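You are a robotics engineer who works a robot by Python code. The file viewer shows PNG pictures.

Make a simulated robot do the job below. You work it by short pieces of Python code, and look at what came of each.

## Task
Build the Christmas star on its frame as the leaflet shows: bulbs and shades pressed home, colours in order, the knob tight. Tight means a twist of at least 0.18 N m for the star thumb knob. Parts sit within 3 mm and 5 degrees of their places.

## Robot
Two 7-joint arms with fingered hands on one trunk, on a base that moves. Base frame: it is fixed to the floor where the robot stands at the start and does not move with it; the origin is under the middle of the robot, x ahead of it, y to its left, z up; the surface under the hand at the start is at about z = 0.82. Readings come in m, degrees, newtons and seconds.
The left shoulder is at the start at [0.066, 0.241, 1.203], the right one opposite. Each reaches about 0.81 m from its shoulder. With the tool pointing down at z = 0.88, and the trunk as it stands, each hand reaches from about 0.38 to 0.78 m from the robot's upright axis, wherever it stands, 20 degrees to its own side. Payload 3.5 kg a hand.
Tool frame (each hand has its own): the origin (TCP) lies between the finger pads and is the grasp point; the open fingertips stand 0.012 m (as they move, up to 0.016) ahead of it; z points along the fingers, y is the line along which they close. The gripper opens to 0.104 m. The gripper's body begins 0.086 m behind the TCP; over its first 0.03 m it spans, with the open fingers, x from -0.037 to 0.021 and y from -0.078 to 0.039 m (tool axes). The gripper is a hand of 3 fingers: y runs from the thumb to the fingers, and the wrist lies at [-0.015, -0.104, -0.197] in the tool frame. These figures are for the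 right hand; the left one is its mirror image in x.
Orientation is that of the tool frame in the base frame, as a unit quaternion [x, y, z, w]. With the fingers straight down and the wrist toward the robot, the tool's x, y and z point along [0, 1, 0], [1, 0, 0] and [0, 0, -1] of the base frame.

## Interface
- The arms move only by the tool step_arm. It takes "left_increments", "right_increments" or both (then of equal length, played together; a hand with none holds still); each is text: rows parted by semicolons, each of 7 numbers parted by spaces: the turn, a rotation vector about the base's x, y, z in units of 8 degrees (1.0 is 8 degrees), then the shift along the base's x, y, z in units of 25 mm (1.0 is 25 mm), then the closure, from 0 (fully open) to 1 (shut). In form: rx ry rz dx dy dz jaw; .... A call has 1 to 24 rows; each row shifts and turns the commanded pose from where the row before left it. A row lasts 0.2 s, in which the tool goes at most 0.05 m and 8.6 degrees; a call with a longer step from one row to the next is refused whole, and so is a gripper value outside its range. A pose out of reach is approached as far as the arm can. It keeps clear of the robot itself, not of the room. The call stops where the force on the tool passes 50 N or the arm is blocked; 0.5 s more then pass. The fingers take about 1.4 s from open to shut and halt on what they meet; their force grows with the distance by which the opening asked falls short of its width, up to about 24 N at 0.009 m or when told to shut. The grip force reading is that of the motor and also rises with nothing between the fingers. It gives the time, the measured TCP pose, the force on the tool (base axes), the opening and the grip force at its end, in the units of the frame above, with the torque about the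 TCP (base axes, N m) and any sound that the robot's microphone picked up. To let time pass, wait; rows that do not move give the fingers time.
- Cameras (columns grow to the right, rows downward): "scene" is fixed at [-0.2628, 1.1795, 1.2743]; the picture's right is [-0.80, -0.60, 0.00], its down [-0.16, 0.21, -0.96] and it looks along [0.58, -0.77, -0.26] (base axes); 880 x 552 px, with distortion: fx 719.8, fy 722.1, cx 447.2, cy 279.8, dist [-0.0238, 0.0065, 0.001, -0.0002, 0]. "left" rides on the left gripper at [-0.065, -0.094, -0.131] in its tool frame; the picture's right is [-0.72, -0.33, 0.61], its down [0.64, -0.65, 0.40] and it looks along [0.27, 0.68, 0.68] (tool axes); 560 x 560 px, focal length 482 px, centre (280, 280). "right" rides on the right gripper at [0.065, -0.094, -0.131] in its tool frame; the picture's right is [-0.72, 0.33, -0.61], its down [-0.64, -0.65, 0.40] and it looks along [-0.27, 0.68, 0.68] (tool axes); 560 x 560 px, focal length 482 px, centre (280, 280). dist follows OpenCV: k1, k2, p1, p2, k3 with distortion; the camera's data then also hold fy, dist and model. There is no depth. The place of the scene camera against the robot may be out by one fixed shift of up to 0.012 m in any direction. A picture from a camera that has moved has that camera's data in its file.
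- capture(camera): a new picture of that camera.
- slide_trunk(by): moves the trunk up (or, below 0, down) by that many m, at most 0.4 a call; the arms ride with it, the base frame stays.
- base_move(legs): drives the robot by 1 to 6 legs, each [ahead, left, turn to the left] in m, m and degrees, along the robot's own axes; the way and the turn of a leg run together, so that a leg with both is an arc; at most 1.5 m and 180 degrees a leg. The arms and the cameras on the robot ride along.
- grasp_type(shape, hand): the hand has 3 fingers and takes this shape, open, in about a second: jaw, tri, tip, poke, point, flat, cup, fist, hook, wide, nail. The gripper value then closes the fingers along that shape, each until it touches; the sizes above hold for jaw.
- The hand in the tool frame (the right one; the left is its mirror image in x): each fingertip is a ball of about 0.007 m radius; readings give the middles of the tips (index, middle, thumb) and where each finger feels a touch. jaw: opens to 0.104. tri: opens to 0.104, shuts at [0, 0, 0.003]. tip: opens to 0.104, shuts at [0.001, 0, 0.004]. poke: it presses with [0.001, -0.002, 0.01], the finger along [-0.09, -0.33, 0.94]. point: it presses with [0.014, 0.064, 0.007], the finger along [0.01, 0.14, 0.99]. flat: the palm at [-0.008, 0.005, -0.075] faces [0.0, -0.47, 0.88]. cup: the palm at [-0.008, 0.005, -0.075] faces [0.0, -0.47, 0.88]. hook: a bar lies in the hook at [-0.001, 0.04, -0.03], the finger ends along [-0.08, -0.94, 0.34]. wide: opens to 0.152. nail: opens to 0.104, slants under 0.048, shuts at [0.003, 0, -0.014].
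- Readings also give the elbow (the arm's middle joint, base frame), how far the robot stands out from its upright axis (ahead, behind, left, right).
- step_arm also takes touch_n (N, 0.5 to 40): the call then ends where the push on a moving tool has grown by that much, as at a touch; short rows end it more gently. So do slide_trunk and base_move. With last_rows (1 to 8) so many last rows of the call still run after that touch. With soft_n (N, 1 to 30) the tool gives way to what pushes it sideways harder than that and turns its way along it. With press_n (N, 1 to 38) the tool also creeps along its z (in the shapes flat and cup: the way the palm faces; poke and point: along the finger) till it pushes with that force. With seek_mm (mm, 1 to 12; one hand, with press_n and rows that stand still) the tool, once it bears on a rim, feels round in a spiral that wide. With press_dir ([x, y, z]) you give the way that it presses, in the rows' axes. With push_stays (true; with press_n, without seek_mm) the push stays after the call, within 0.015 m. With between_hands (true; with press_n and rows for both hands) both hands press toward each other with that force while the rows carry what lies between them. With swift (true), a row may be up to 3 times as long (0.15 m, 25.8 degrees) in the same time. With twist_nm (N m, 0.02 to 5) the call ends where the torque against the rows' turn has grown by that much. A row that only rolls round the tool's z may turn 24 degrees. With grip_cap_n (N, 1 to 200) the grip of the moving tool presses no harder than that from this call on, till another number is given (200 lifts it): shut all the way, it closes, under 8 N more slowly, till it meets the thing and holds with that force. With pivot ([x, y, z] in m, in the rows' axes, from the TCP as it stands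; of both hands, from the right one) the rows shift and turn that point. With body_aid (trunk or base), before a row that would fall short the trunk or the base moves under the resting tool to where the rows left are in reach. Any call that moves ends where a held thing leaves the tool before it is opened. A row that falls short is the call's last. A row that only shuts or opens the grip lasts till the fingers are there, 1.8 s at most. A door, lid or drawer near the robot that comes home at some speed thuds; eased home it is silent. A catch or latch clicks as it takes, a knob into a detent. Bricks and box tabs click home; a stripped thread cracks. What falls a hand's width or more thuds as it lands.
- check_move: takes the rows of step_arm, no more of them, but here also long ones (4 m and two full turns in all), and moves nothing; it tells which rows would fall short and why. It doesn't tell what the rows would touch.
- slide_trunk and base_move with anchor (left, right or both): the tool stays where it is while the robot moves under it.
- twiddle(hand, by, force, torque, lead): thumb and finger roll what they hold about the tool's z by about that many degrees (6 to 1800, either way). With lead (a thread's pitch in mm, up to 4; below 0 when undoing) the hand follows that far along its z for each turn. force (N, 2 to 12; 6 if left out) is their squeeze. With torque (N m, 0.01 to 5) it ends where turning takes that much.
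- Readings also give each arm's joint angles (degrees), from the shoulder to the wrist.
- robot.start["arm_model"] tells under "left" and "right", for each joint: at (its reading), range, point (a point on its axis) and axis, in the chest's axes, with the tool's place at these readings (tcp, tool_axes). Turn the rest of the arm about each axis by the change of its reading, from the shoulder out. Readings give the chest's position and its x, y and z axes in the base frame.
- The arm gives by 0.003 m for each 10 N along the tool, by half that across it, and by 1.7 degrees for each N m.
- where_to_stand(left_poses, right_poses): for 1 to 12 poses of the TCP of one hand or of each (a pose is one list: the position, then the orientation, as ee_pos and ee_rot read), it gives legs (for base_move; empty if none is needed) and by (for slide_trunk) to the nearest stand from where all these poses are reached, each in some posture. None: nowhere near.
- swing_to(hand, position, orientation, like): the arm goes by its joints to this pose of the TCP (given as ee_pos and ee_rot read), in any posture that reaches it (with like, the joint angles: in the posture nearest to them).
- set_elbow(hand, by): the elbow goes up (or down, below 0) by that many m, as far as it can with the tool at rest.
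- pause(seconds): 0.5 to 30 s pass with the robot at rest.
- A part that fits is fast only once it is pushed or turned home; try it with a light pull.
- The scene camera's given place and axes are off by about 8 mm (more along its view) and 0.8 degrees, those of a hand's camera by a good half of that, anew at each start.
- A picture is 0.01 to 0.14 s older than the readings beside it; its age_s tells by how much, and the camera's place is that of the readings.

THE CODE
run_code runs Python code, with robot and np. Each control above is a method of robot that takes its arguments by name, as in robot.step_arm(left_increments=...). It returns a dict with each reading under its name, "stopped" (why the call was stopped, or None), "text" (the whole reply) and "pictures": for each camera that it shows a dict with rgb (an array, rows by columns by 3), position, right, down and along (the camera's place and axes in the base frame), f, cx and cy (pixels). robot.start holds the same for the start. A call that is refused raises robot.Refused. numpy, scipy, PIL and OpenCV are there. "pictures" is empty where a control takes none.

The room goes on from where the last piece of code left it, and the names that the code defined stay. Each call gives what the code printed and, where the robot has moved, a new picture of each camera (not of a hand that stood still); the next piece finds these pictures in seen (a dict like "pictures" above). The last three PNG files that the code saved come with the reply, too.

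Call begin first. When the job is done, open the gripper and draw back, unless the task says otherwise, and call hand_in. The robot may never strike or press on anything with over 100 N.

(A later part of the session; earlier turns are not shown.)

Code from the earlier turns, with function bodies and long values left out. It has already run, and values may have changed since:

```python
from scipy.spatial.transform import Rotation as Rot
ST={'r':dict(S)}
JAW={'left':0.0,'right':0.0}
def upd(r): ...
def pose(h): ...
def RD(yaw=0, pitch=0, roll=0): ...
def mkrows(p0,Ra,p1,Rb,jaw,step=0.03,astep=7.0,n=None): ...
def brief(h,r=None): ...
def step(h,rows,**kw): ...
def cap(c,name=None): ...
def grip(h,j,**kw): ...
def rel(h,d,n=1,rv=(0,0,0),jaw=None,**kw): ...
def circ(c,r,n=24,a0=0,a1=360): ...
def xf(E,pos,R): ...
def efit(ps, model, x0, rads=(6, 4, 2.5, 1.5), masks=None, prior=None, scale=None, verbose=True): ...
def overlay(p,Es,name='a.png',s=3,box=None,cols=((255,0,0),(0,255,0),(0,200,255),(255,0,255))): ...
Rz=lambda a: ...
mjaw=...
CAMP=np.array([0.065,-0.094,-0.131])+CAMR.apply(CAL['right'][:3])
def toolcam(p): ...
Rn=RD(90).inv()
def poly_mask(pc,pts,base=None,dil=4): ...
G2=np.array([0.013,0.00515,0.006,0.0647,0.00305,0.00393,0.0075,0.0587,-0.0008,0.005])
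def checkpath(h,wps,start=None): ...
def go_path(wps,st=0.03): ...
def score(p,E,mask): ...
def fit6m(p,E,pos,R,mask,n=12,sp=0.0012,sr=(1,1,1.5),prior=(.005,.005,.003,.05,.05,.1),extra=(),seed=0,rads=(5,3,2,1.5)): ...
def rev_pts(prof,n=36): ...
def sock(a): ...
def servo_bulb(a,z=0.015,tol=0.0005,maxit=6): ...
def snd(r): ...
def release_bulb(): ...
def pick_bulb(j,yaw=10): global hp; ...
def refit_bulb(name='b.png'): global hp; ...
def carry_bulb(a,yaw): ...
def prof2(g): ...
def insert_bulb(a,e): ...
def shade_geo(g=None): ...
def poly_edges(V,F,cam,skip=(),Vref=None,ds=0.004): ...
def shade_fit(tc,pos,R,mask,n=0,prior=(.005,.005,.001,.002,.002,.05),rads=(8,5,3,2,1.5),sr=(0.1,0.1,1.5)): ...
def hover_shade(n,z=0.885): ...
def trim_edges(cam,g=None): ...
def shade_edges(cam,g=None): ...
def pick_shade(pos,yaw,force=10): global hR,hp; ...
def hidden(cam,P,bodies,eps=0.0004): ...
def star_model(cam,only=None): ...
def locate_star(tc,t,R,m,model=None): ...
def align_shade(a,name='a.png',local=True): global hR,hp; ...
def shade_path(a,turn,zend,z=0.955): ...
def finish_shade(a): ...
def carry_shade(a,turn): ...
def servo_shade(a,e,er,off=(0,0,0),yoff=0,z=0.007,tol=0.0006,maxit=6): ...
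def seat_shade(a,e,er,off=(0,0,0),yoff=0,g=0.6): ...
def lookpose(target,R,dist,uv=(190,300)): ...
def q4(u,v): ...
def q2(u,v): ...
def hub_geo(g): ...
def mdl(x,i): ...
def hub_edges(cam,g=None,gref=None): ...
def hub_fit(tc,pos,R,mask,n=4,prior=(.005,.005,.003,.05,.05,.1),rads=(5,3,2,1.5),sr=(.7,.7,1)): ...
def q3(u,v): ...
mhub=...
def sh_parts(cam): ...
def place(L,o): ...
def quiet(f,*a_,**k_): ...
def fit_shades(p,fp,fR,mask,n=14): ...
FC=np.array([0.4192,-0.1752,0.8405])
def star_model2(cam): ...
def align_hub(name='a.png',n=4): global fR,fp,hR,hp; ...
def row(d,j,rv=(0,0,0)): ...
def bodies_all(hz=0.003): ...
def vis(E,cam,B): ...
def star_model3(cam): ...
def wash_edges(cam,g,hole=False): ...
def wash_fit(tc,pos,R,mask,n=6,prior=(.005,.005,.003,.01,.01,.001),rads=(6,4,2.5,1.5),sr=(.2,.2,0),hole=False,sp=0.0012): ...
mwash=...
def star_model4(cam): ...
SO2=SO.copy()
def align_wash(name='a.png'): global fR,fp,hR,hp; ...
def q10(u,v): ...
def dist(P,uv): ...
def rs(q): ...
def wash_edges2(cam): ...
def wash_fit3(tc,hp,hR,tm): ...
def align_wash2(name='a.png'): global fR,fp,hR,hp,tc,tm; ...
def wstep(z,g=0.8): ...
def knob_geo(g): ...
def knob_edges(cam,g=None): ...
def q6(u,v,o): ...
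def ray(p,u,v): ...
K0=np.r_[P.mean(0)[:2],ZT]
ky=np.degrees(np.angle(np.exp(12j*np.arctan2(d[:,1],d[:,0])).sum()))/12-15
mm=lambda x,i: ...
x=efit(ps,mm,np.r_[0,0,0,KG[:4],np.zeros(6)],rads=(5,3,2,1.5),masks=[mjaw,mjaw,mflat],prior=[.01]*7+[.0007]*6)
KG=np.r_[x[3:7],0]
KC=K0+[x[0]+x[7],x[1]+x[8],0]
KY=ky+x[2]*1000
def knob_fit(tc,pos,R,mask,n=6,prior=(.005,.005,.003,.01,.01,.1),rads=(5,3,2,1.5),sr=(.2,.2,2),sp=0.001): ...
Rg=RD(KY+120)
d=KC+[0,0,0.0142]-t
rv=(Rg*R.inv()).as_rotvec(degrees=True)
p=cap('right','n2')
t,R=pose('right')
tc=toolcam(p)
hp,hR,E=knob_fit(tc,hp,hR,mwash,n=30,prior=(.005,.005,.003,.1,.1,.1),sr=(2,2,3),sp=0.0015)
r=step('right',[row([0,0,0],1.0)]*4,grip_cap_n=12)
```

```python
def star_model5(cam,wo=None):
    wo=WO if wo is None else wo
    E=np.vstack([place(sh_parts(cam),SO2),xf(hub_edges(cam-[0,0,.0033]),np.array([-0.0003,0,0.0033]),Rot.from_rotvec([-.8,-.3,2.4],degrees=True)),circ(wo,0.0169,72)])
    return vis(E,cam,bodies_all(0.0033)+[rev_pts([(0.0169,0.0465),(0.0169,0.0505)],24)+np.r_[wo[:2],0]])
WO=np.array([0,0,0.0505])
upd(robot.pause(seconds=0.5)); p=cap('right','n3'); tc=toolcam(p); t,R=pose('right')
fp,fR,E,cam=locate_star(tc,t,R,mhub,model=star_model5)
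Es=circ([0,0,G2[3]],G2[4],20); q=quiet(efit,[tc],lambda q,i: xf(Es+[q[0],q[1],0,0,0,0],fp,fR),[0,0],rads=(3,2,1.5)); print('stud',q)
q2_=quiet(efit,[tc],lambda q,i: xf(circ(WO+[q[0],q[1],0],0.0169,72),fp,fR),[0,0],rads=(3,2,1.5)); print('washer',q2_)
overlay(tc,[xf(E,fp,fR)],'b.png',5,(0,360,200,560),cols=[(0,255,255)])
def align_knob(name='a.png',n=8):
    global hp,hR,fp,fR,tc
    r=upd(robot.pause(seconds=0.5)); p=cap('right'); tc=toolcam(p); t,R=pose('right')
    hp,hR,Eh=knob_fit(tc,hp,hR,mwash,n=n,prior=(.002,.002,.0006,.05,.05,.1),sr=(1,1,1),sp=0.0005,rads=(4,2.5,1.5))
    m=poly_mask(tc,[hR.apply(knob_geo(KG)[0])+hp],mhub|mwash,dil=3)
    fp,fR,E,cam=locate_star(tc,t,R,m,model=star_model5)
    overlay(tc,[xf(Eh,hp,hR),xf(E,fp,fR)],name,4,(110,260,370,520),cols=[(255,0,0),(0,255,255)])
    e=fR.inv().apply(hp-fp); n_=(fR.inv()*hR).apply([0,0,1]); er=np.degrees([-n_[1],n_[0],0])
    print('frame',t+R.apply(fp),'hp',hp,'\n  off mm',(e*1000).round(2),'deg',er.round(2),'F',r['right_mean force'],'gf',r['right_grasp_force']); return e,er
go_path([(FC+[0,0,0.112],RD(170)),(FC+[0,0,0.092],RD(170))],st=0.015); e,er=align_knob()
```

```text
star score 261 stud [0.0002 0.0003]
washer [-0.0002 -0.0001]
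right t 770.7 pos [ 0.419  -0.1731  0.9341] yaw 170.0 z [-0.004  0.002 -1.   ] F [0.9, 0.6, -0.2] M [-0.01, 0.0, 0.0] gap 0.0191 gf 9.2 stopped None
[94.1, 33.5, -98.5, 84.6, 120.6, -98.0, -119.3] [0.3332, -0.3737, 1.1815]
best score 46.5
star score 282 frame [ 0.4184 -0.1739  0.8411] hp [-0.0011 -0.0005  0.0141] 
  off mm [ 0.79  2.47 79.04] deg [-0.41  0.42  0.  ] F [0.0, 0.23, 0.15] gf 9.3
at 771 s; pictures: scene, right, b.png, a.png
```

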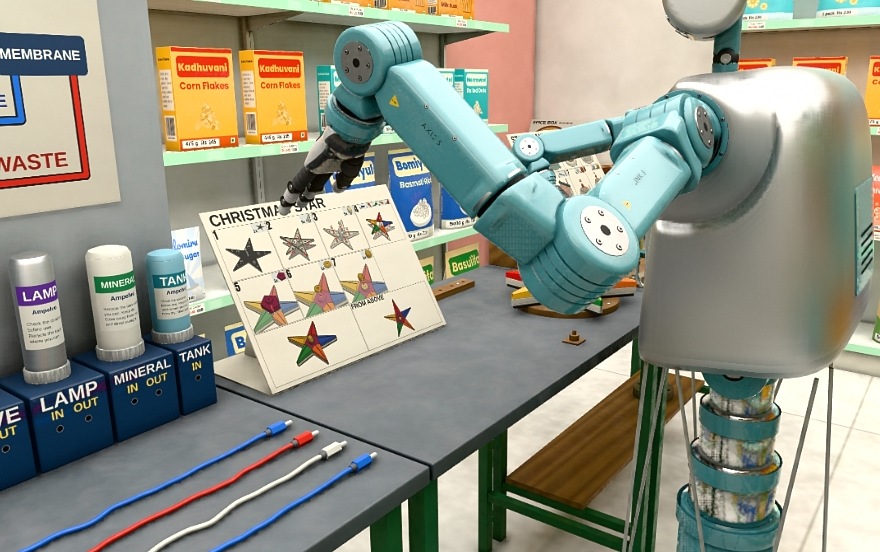

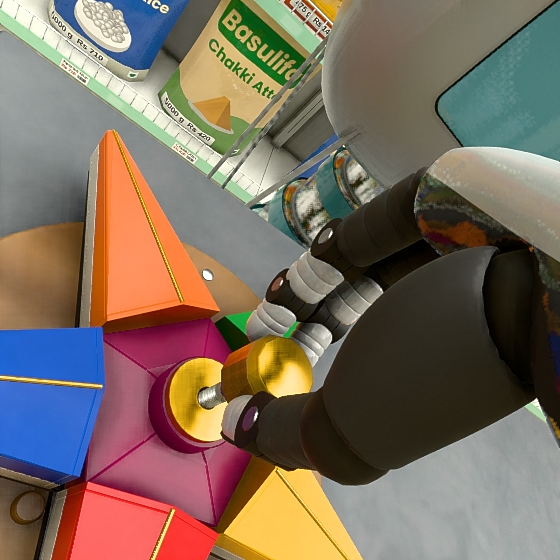

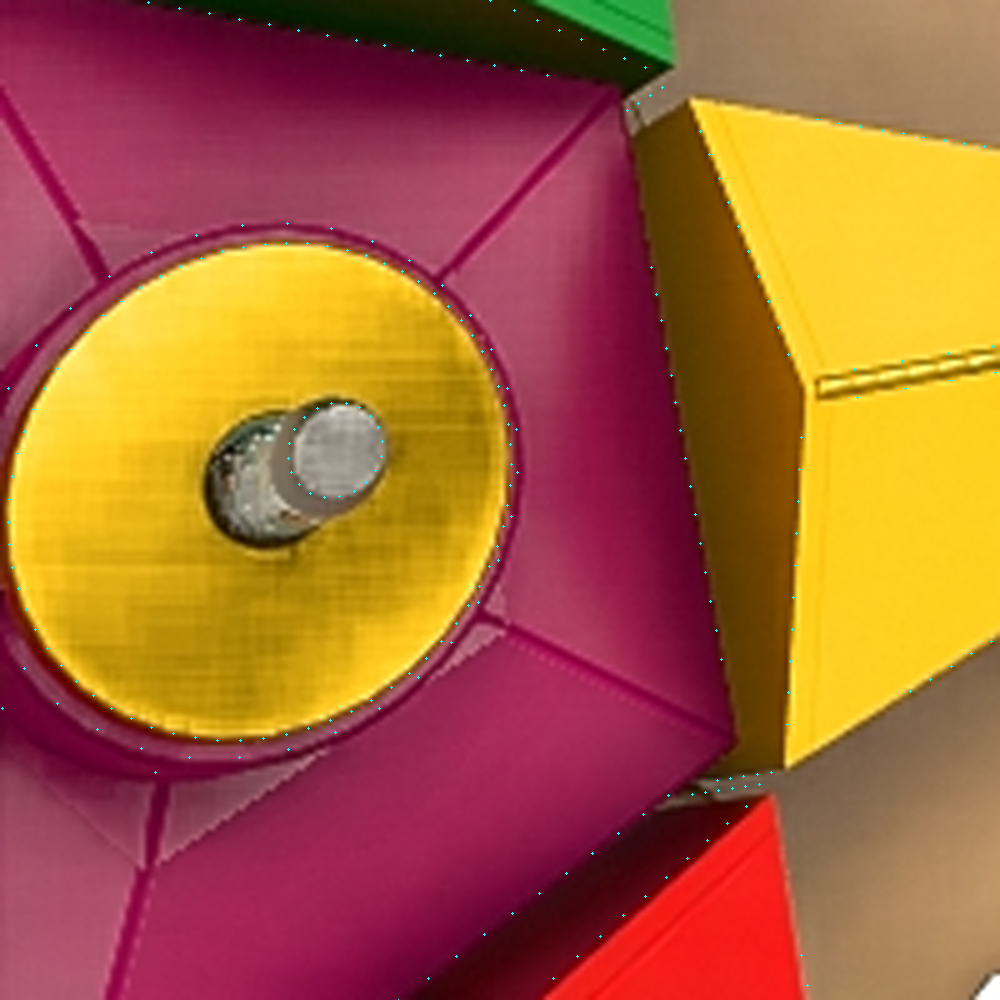

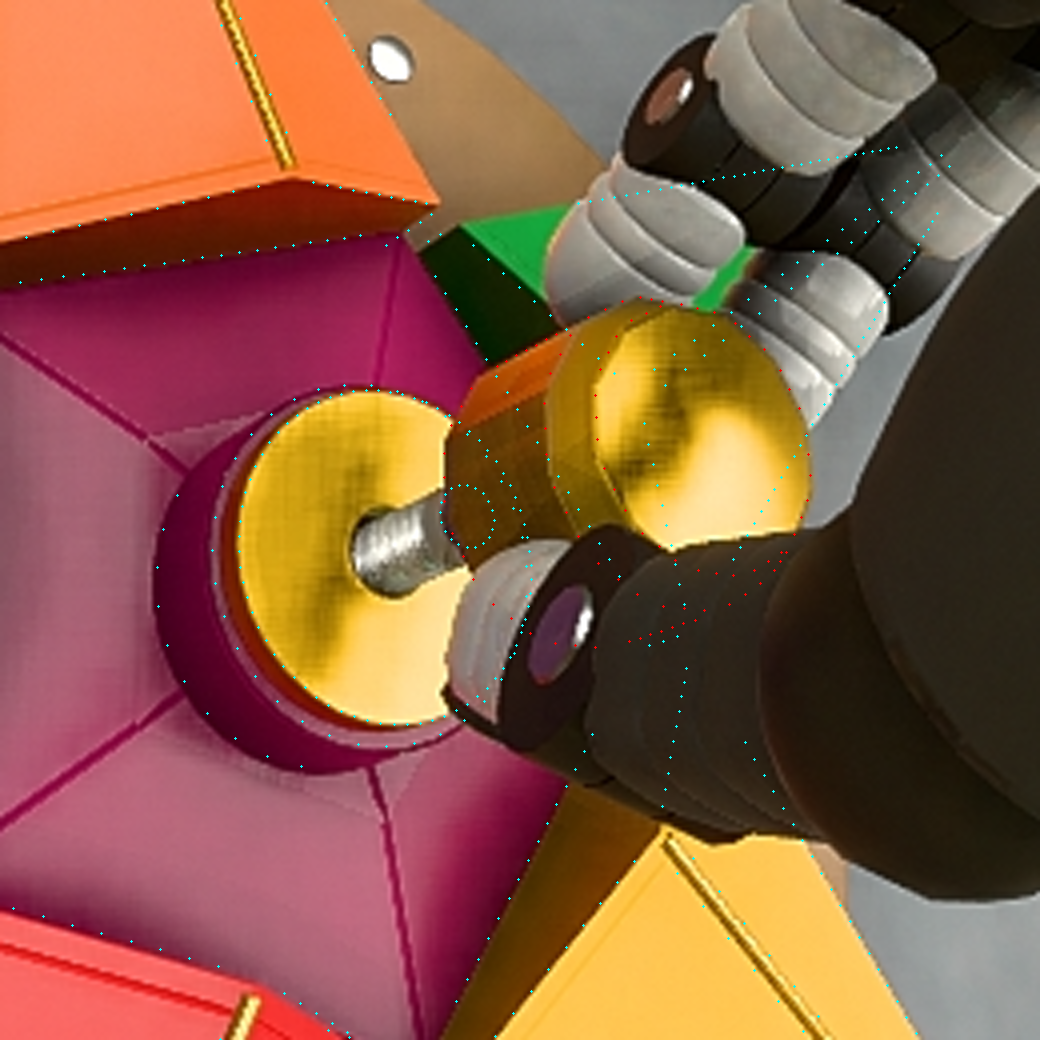

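```python
OFF=np.array([0.0001,0.0002,0])
def kstep(z,g=0.8,n=4,**kw):
    d=-(e-OFF)*[g,g,1]+[0,0,z]; r=rel('right',d,n=n,touch_n=kw.pop('touch_n',1.5),**kw); print('  move',(d*1000).round(1),r['stopped'],snd(r)); return align_knob()
e,er=kstep(0.069,0.9)
e,er=kstep(0.0662,0.7)
for i in range(3):
    if np.hypot(*(e-OFF)[:2])<0.0007 and e[2]<0.0668: break
    e,er=kstep(0.066,0.6)
```

```text
move [ -0.6  -2.  -10. ] None []
best score 47.5
star score 255 frame [ 0.4193 -0.1749  0.8417] hp [-0.0011 -0.0008  0.0138] 
  off mm [-0.86  0.62 68.57] deg [-0.42 -0.    0.  ] F [-0.13, 0.09, -0.31] gf 9.0
  move [ 0.7 -0.3 -2.4] None []
best score 44.4
star score 246 frame [ 0.4187 -0.1756  0.8403] hp [-0.0012 -0.0012  0.0132] 
  off mm [ 0.6  -0.42 66.96] deg [ 2.04 -0.64  0.  ] F [-0.44, 0.01, 0.25] gf 11.1
  move [-0.3  0.4 -1. ] None []
best score 43.5
star score 243 frame [ 0.42   -0.1761  0.8413] hp [-0.0019 -0.0004  0.0135] 
  off mm [ 0.8   0.84 65.65] deg [ 2.4  -0.82  0.  ] F [0.03, 0.24, -0.32] gf 12.1
  move [-0.4 -0.4  0.3] None []
best score 42.3
star score 245 frame [ 0.4186 -0.1743  0.8398] hp [-0.0011 -0.0008  0.0135] 
  off mm [ 0.18 -0.7  65.46] deg [ 0.98 -0.41  0.  ] F [0.26, -0.06, -0.12] gf 11.5
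  move [-0.   0.5  0.5] None []
best score 43.4
star score 240 frame [ 0.4196 -0.1738  0.841 ] hp [-0.0011 -0.0008  0.0135] 
  off mm [ 0.17 -0.59 66.39] deg [ 1.17 -0.47  0.  ] F [0.13, -0.23, -0.43] gf 11.5
at 780 s; pictures: scene, right, a.png
```

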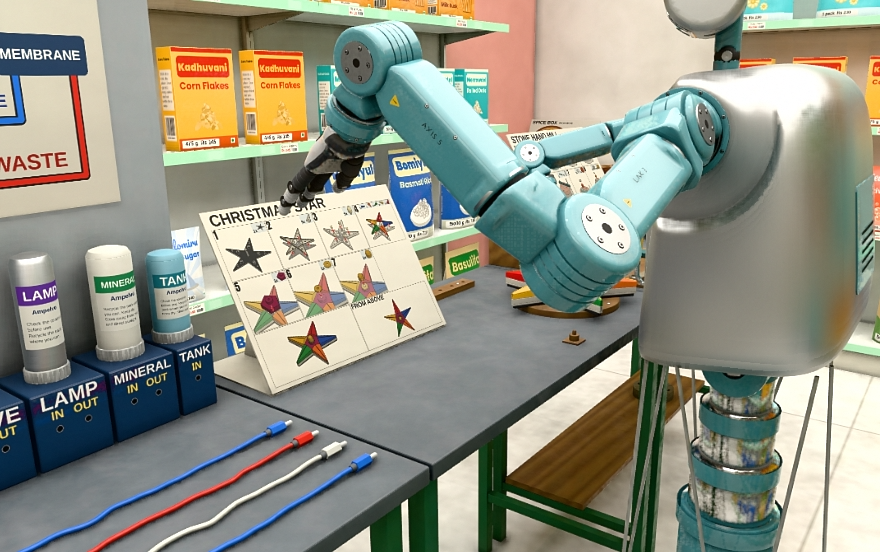

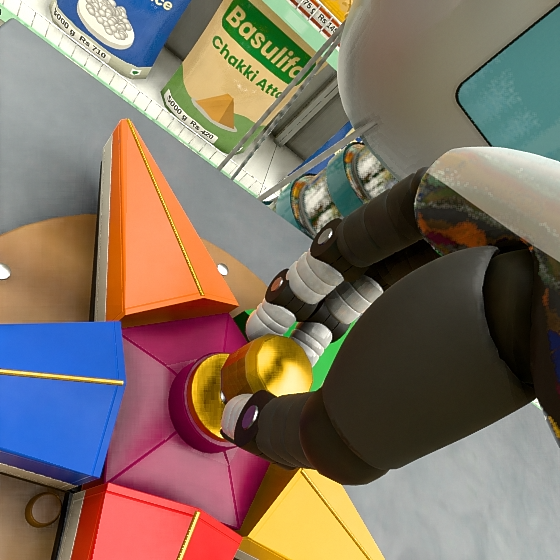

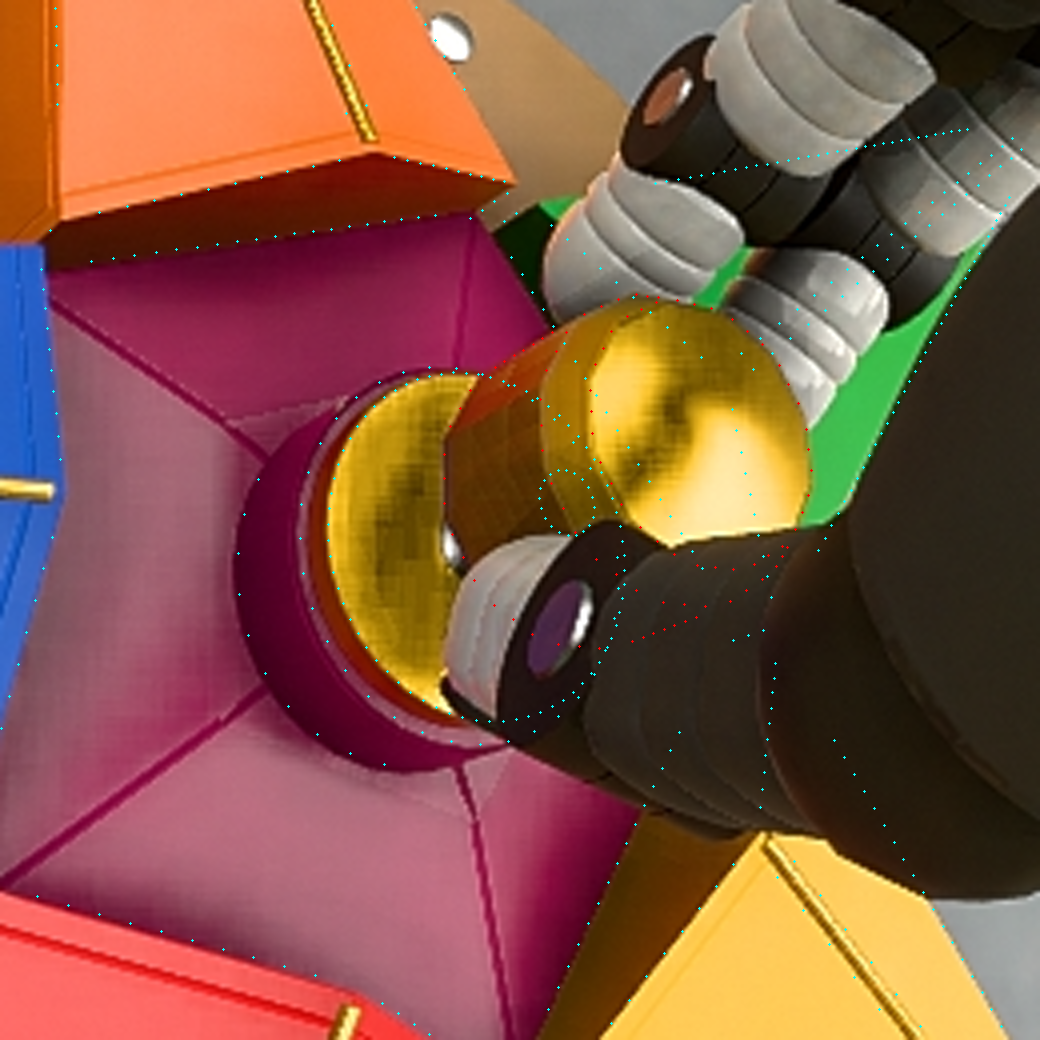

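```python
J=JAW['right']
r=step('right',[row([0,0.0006,-0.0005],J,(-0.5,0.3,0))]+[row([0,0,-0.0007],J)]*16,touch_n=2); brief('right'); print(snd(r)); e,er=align_knob()
```

```text
right t 783.6 pos [ 0.4174 -0.1766  0.9086] yaw 169.9 z [-0.007 -0.011 -1.   ] F [0.9, 1.8, -1.1] M [0.04, 0.02, -0.03] gap 0.019 gf 12.0 stopped stopped in row 17 (right hand): the force on the tool changed by as much as was asked; the commanded pose now lies on the row's line, as far along as the tool got
[]
best score 43.7
star score 242 frame [ 0.4185 -0.1759  0.8407] hp [-0.0013 -0.0005  0.0139] 
  off mm [-0.57  0.69 54.14] deg [-0.2   0.36  0.  ] F [0.48, 1.02, -1.33] gf 12.1
at 784 s; pictures: scene, right, a.png
```

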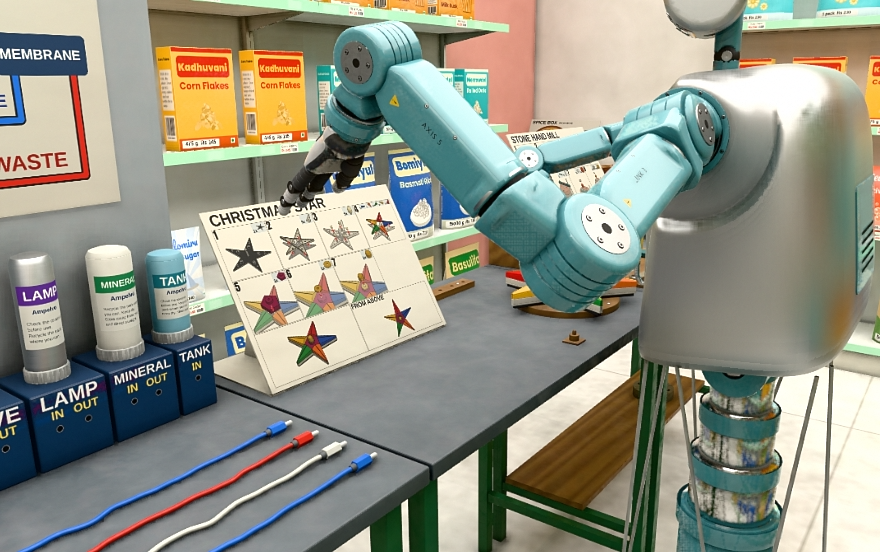

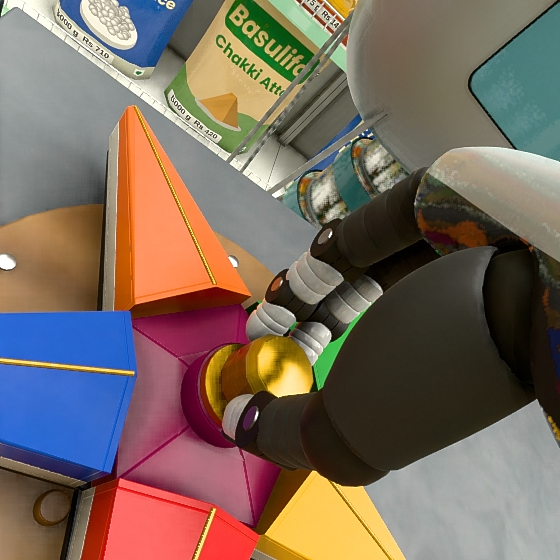

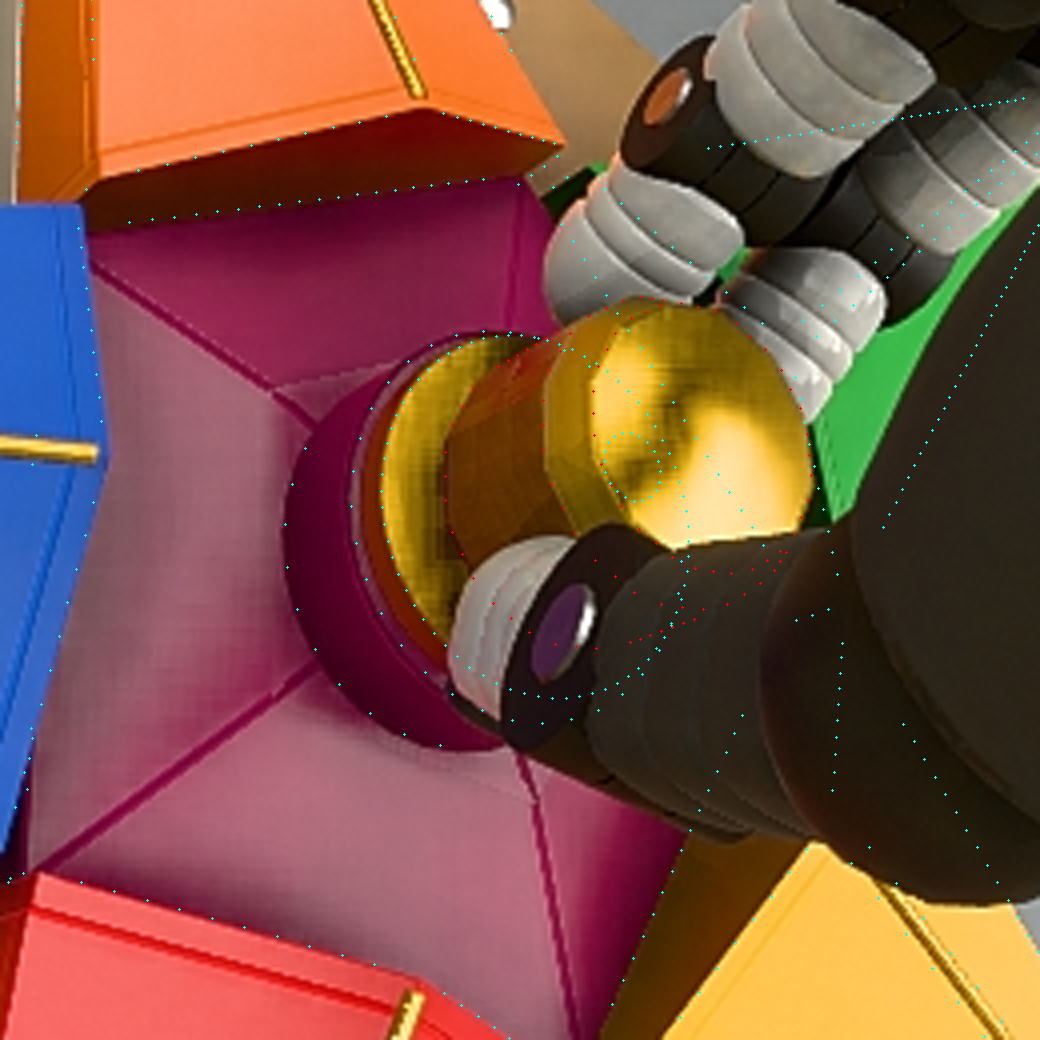

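```python
t,R=pose('right'); piv=list(R.apply(hp))
r=step('right',[row([0.0002,0.0003,0],J)]+[row([0,0,0],J)]*3+[row([0,0,0],J,(0,0,-6))]*15,press_n=2.5,twist_nm=0.15,pivot=piv); brief('right'); print(snd(r)); 
e,er=align_knob(); print((R.inv()*pose('right')[1]).as_rotvec(degrees=True), (Rn.inv()*hR).as_rotvec(degrees=True), ST['r']['right_touch'])
```

```text
right t 788.3 pos [ 0.418  -0.1721  0.9084] yaw 80.1 z [-0.006  0.005 -1.   ] F [0.9, -0.2, 3.6] M [-0.01, 0.01, 0.03] gap 0.0197 gf 11.6 stopped None
[]
best score 47.8
star score 251 frame [ 0.4187 -0.1735  0.8411] hp [-0.001  -0.001   0.0126] 
  off mm [ 0.01  0.25 54.78] deg [ 0.59 -0.49  0.  ] F [0.71, -0.18, 3.1] gf 12.0
[-0.7591 -0.6089 89.726 ] [  0.6305  -0.5942 -31.0558] [[0.0059, 0.0111, 0.0045], [-0.0074, 0.0125, 0.0031], [0.001, -0.0142, 0.0035]]
at 789 s; pictures: scene, right, a.png
```

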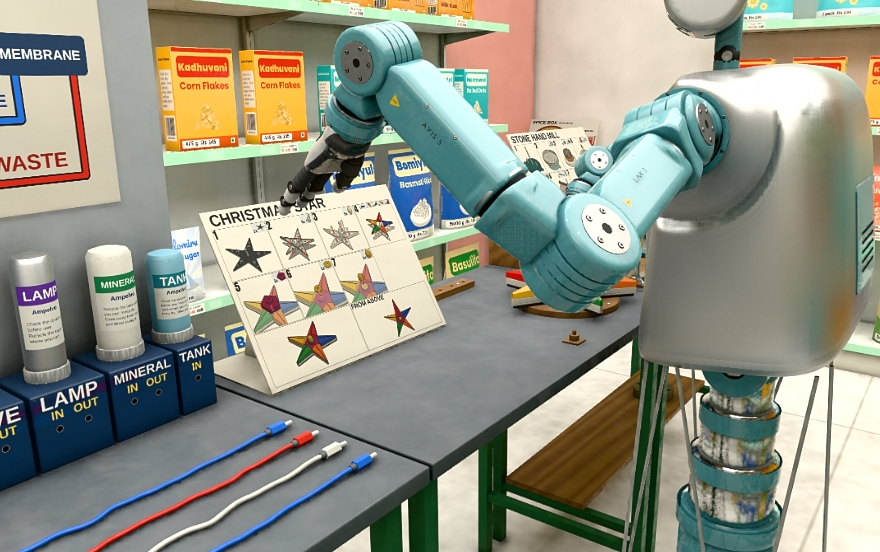

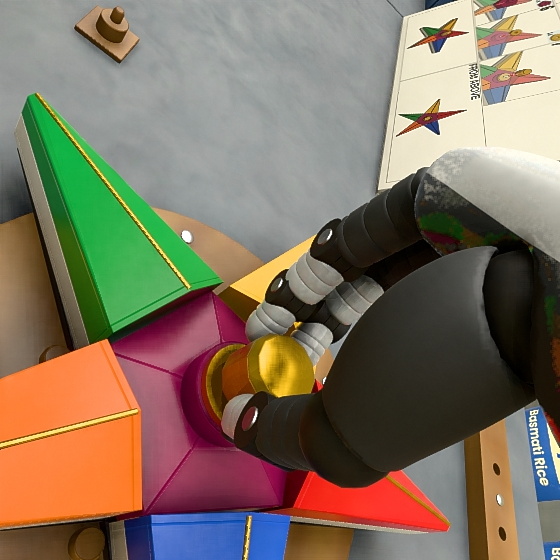

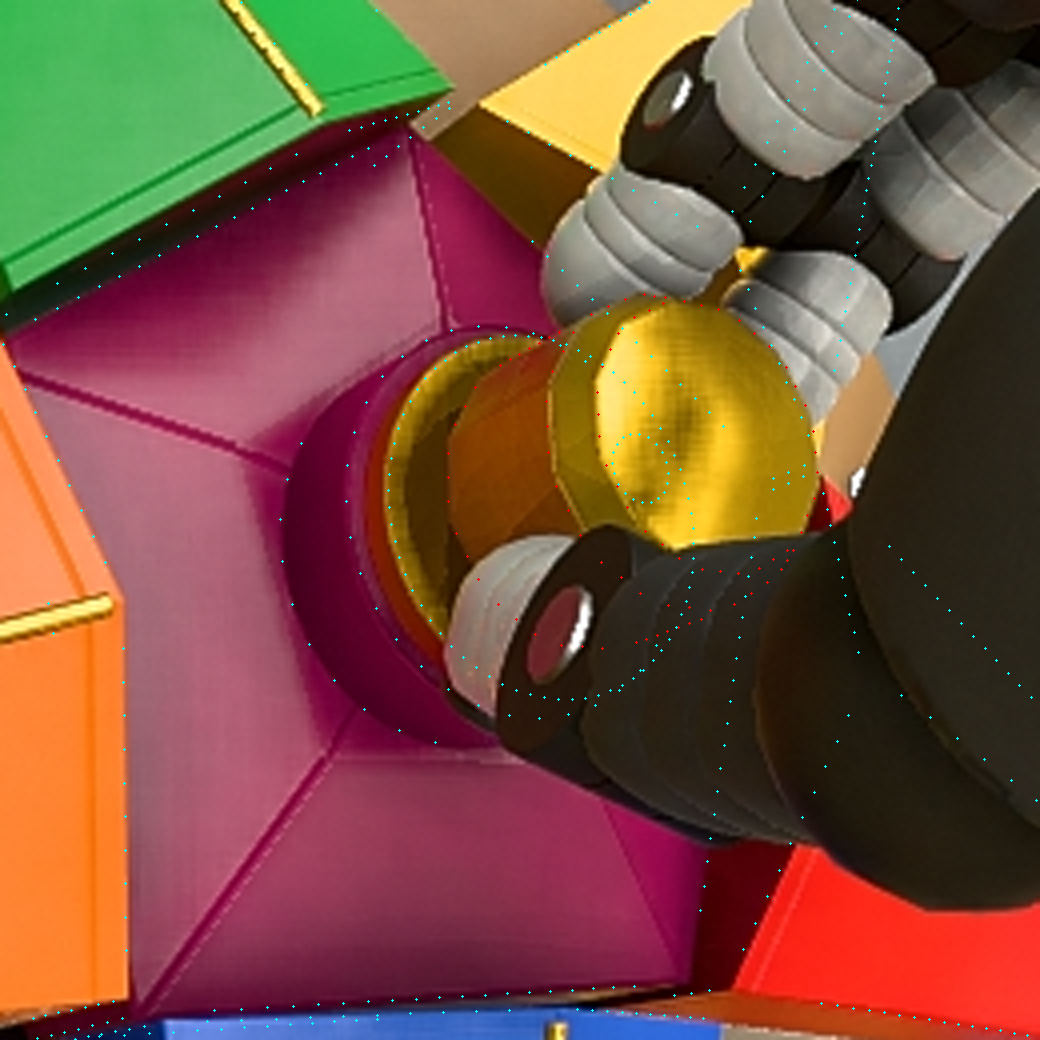

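```python
t,R=pose('right'); piv=list(R.apply(hp))
r=step('right',[row([0,0,0],J,(0,0,-6))]*14,press_n=2,twist_nm=0.15,pivot=piv); brief('right'); print(snd(r)); 
e,er=align_knob(); print((Rn.inv()*hR).as_rotvec(degrees=True), ST['r']['right_touch'])
r=step('right',[row([0,0,0.0005],J)]*6,touch_n=5); brief('right'); e,er=align_knob()
```

```text
right t 792.1 pos [ 0.4186 -0.1736  0.9084] yaw -3.8 z [ 0.01  0.01 -1.  ] F [0.8, 0.5, 2.2] M [0.01, 0.05, 0.03] gap 0.0182 gf 11.7 stopped None
[]
best score 44.1
star score 252 frame [ 0.4176 -0.1746  0.8411] hp [-0.0007 -0.0009  0.0128] 
  off mm [ 0.23  0.3  54.42] deg [-0.11 -0.71  0.  ] F [0.09, 0.0, 2.45] gf 11.6
[  0.4676  -0.6815 -28.7324] [[0.0076, 0.0106, 0.0035], [-0.0056, 0.0119, 0.0031], [0.0, -0.0143, 0.0032]]
right t 794.2 pos [ 0.4199 -0.1752  0.9094] yaw -3.8 z [ 0.009  0.008 -1.   ] F [0.1, 0.8, -3.1] M [-0.04, 0.02, 0.0] gap 0.0179 gf 12.0 stopped None
best score 42.9
star score 247 frame [ 0.4195 -0.1753  0.8413] hp [-0.0004 -0.0007  0.0134] 
  off mm [ 0.24  0.41 54.8 ] deg [-0.21 -1.71  0.  ] F [0.96, 0.73, -4.12] gf 12.1
at 795 s; pictures: scene, right, a.png
```

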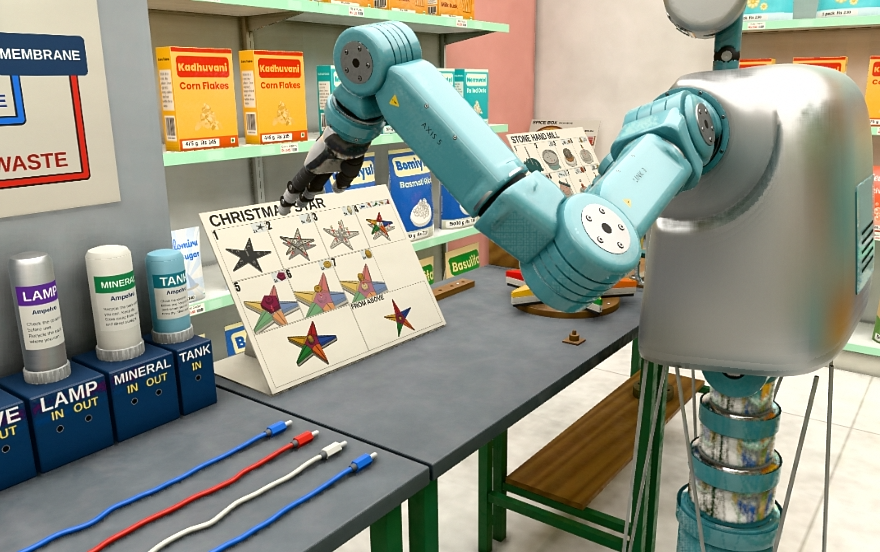

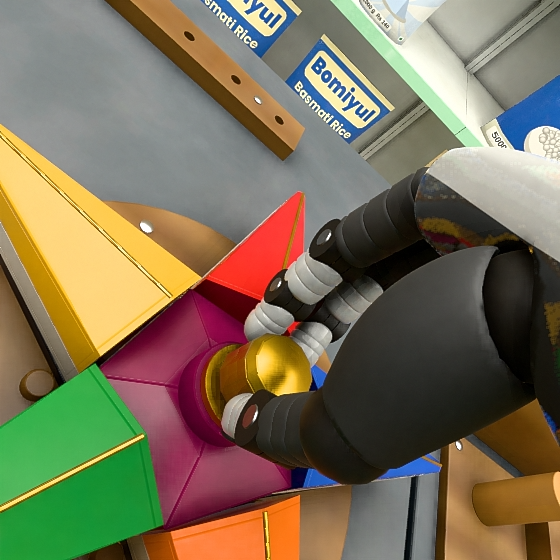

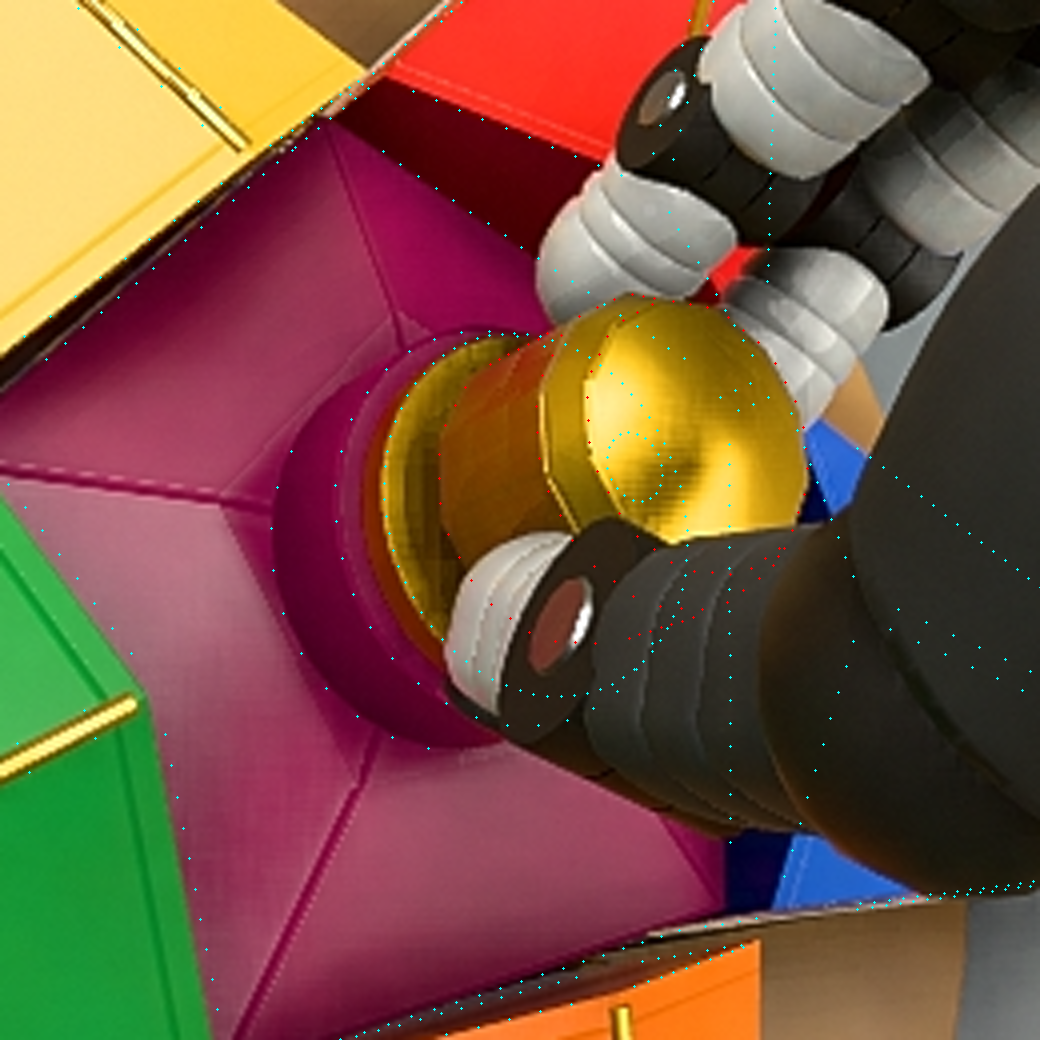

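```python
rel('right',[0,0,-0.0015],n=2); brief('right')
KYAW=(lambda R_: np.degrees(np.arctan2(*R_.apply([1,0,0])[[1,0]])))
kyaw=KYAW(pose('right')[1]*hR); kz=0.0545; print(kyaw)
SC=np.array([0.4187,-0.1747,0.8408])
def regrip(ytarget=176):
    global hp,hR,e,er,kyaw,kz
    grip('right',0.60)
    t,R=pose('right'); y0_=np.degrees(np.arctan2(*R.apply([0,1,0])[[1,0]]))
    if y0_<-100: y0_+=360
    y1=ytarget+((kyaw-ytarget+15)%30-15)
    Rg=RD(y1); pt=SC+[0,0,kz+0.0137]-Rg.apply([-0.0005,-0.0007,0])
    ym=(y0_+y1)/2
    rows=mkrows(t,R,(t+pt)/2,RD(ym),JAW['right'],n=12)+mkrows((t+pt)/2,RD(ym),pt,Rg,JAW['right'],n=12)
    r=step('right',rows); brief('right')
    t,R=pose('right'); hp=R.inv().apply(SC+[0,0,kz]-t); hR=R.inv()*Rz(kyaw)
    e,er=look_knob(); return y1
def look_knob(name='a.png',mask=None):
    global hp,hR,fp,fR,tc,kyaw,kz
    mask=mhub if mask is None else mask
    r=upd(robot.pause(seconds=0.5)); p=cap('right'); tc=toolcam(p); t,R=pose('right')
    m=poly_mask(tc,[hR.apply(knob_geo(KG)[0])+hp],mhub|mjaw,dil=5)
    fp,fR,E,cam=locate_star(tc,t,R,m,model=star_model5)
    best=None; yk=KYAW(fR.inv()*hR)
    for dy in (0,-7,7,14):
        for dz in (0,-0.001):
            Ek=knob_edges(Rz(-yk-dy).apply(cam-[0,0,kz])); m_=lambda q,i: xf(xf(Ek,np.array([q[0],q[1],kz+dz+q[2]]),Rz(yk+dy+q[3]*1000)),fp,fR)
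            q=quiet(efit,[tc],m_,np.zeros(4),rads=(4,2.5,1.5),masks=[mask],prior=[.0003,.0003,.003,.01]); s_=score(tc,m_(q,0),mask)
            if best is None or s_>best[0]: best=(s_,np.array([q[0],q[1],kz+dz+q[2]]),yk+dy+q[3]*1000,m_(q,0))
    s_,e,yk,Ek=best; hp=fp+fR.apply(e); hR=fR*Rz(yk); kyaw=KYAW(R*hR); kz=e[2]
    overlay(tc,[Ek,xf(E,fp,fR)],name,4,(110,260,370,520),cols=[(255,0,0),(0,255,255)])
    ty=np.degrees(np.arctan2(*R.apply([0,1,0])[[1,0]]))
    print('frame',t+R.apply(fp),'fyaw %.1f'%KYAW(R*fR),'knob score %.0f'%s_,'hp',hp,'knob mm',(e*1000).round(2),'flat off %.1f'%((kyaw-ty+15)%30-15)); return e,None
y1=regrip()
```

```text
right t 795.4 pos [ 0.4211 -0.1753  0.9095] yaw -3.7 z [ 0.009  0.008 -1.   ] F [-0.2, 1.3, -3.4] M [-0.01, -0.03, 0.03] gap 0.018 gf 11.9 stopped None
-122.57073878264944
right t 802.0 pos [ 0.4156 -0.1747  0.9086] yaw 177.2 z [ 0.001 -0.001 -1.   ] F [-0.3, -0.2, -0.5] M [-0.03, 0.02, 0.0] gap 0.0406 gf 0.0 stopped None
star score 224 frame [ 0.4199 -0.1768  0.8399] fyaw -0.3 knob score 40 hp [ 0.0019 -0.0044  0.0139] knob mm [ 0.09  0.08 54.73] flat off 1.3
at 802 s; pictures: scene, right, a.png
```

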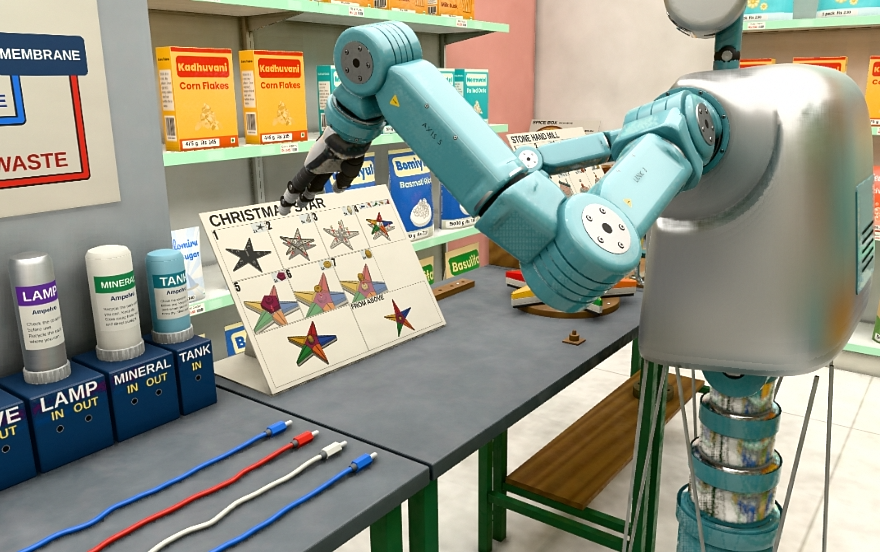

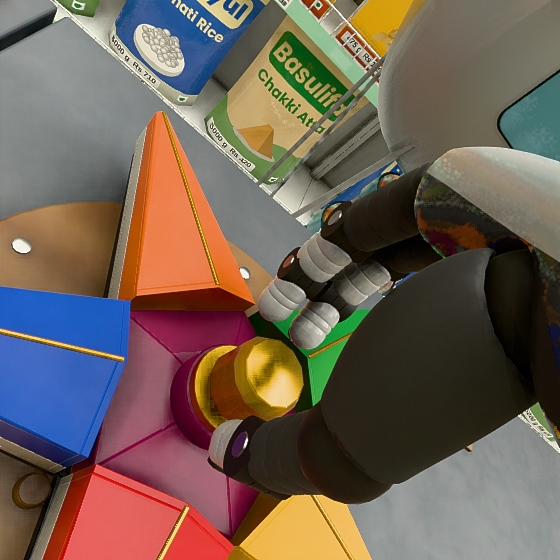

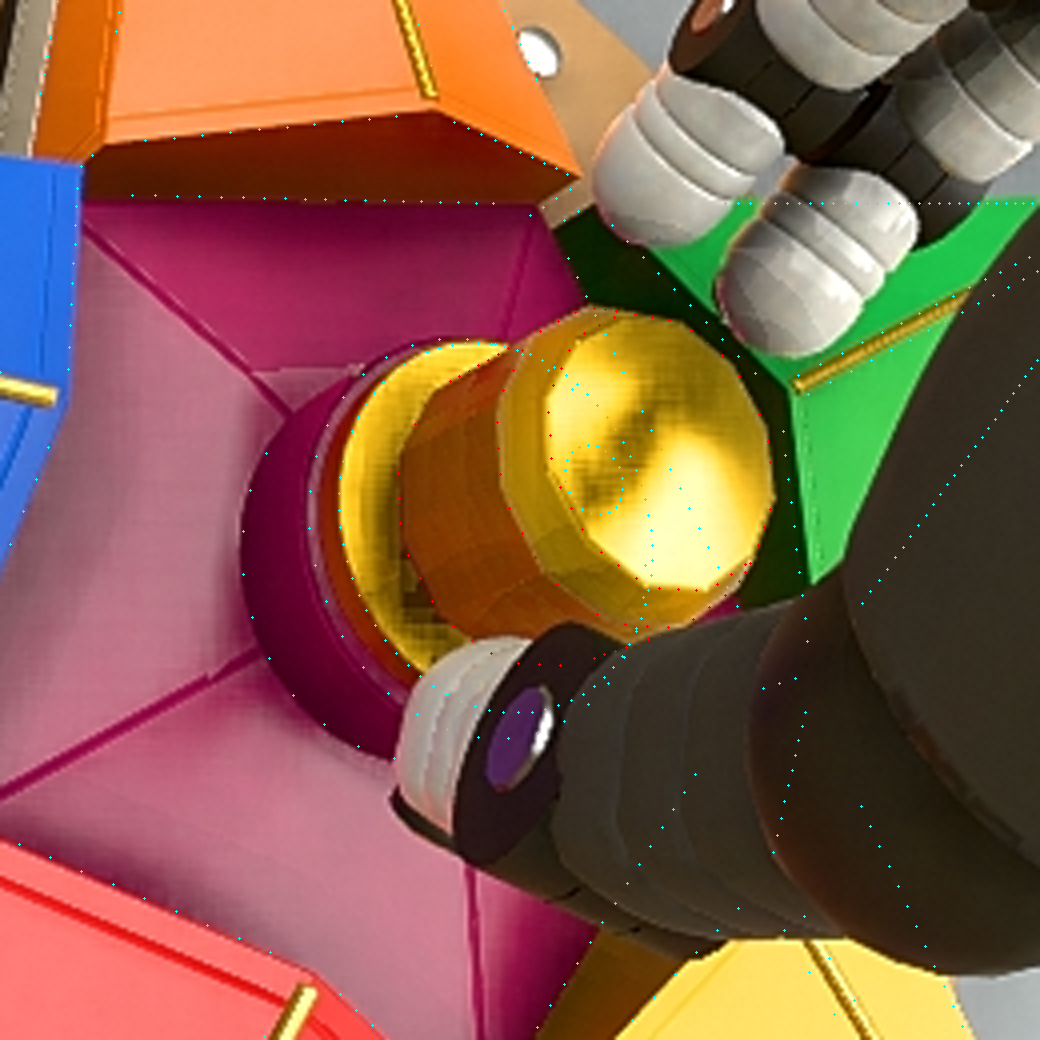

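```python
HP0=np.array([-0.0005,-0.0007,0.0137]); TURN=174
def centre():
    global e
    for i in range(3):
        t,R=pose('right'); d=R.apply(hp-HP0)
        ty=np.degrees(np.arctan2(*R.apply([0,1,0])[[1,0]])); dy=(kyaw-ty+15)%30-15
        if np.hypot(*d[:2])<0.0013 and abs(d[2])<0.0015 and abs(dy)<4: break
        zt=R.apply([0,0,1]); rel('right',d*0.85,n=2,rv=(-np.degrees(zt[1])*0.7,np.degrees(zt[0])*0.7,dy))
        shift_hp(R.inv().apply(d*0.85),dy); e,_=look_knob()
def shift_hp(d,dy):
    global hp,hR
    hp=hp-d; hR=hR*Rz(-dy)
def stroke(n=24,deg=7.5,force=12,tw=0.12):
    global kyaw,TURN,hp
    grip('right',1.0,grip_cap_n=force); r=rel('right',[0,0,0],n=2); brief('right')
    t,R=pose('right'); piv=list(R.apply(hp)); y0_=KYAW(R)
    r=step('right',[row([0,0,-0.00125*deg/360-0.00001],1.0,(0,0,-deg))]*n,twist_nm=tw,pivot=piv); brief('right'); s_=snd(r)
    dy=(y0_-KYAW(pose('right')[1])+20)%360-20; TURN+=dy; kyaw-=dy; print('turned',round(dy),'total',round(TURN),s_); return r
centre(); r=stroke()
if not r['stopped']: regrip()
```

```text
star score 226 frame [ 0.4201 -0.1775  0.8423] fyaw -0.3 knob score 49 hp [ 0.0003 -0.0007  0.0133] knob mm [-0.1   0.31 54.16] flat off -0.1
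right t 805.5 pos [ 0.4191 -0.177   0.9099] yaw 178.4 z [ 0.  0. -1.] F [-1.4, 0.2, -0.2] M [0.0, -0.02, -0.02] gap 0.0192 gf 8.0 stopped None
right t 810.8 pos [ 0.4221 -0.1762  0.9088] yaw -1.1 z [ 0.003  0.006 -1.   ] F [-2.5, 2.6, 0.2] M [0.0, 0.03, 0.02] gap 0.0197 gf 11.8 stopped None
turned 180 total 354 []
right t 817.3 pos [ 0.4165 -0.1742  0.9092] yaw 178.7 z [ 0.001  0.007 -1.   ] F [0.1, 0.5, 0.6] M [-0.01, -0.02, -0.03] gap 0.0407 gf 0.0 stopped None
star score 228 frame [ 0.4216 -0.1758  0.8418] fyaw -0.1 knob score 42 hp [ 0.0013 -0.0051  0.0135] knob mm [ 0.04  0.12 53.81] flat off 2.1
at 818 s; pictures: scene, a.png
```

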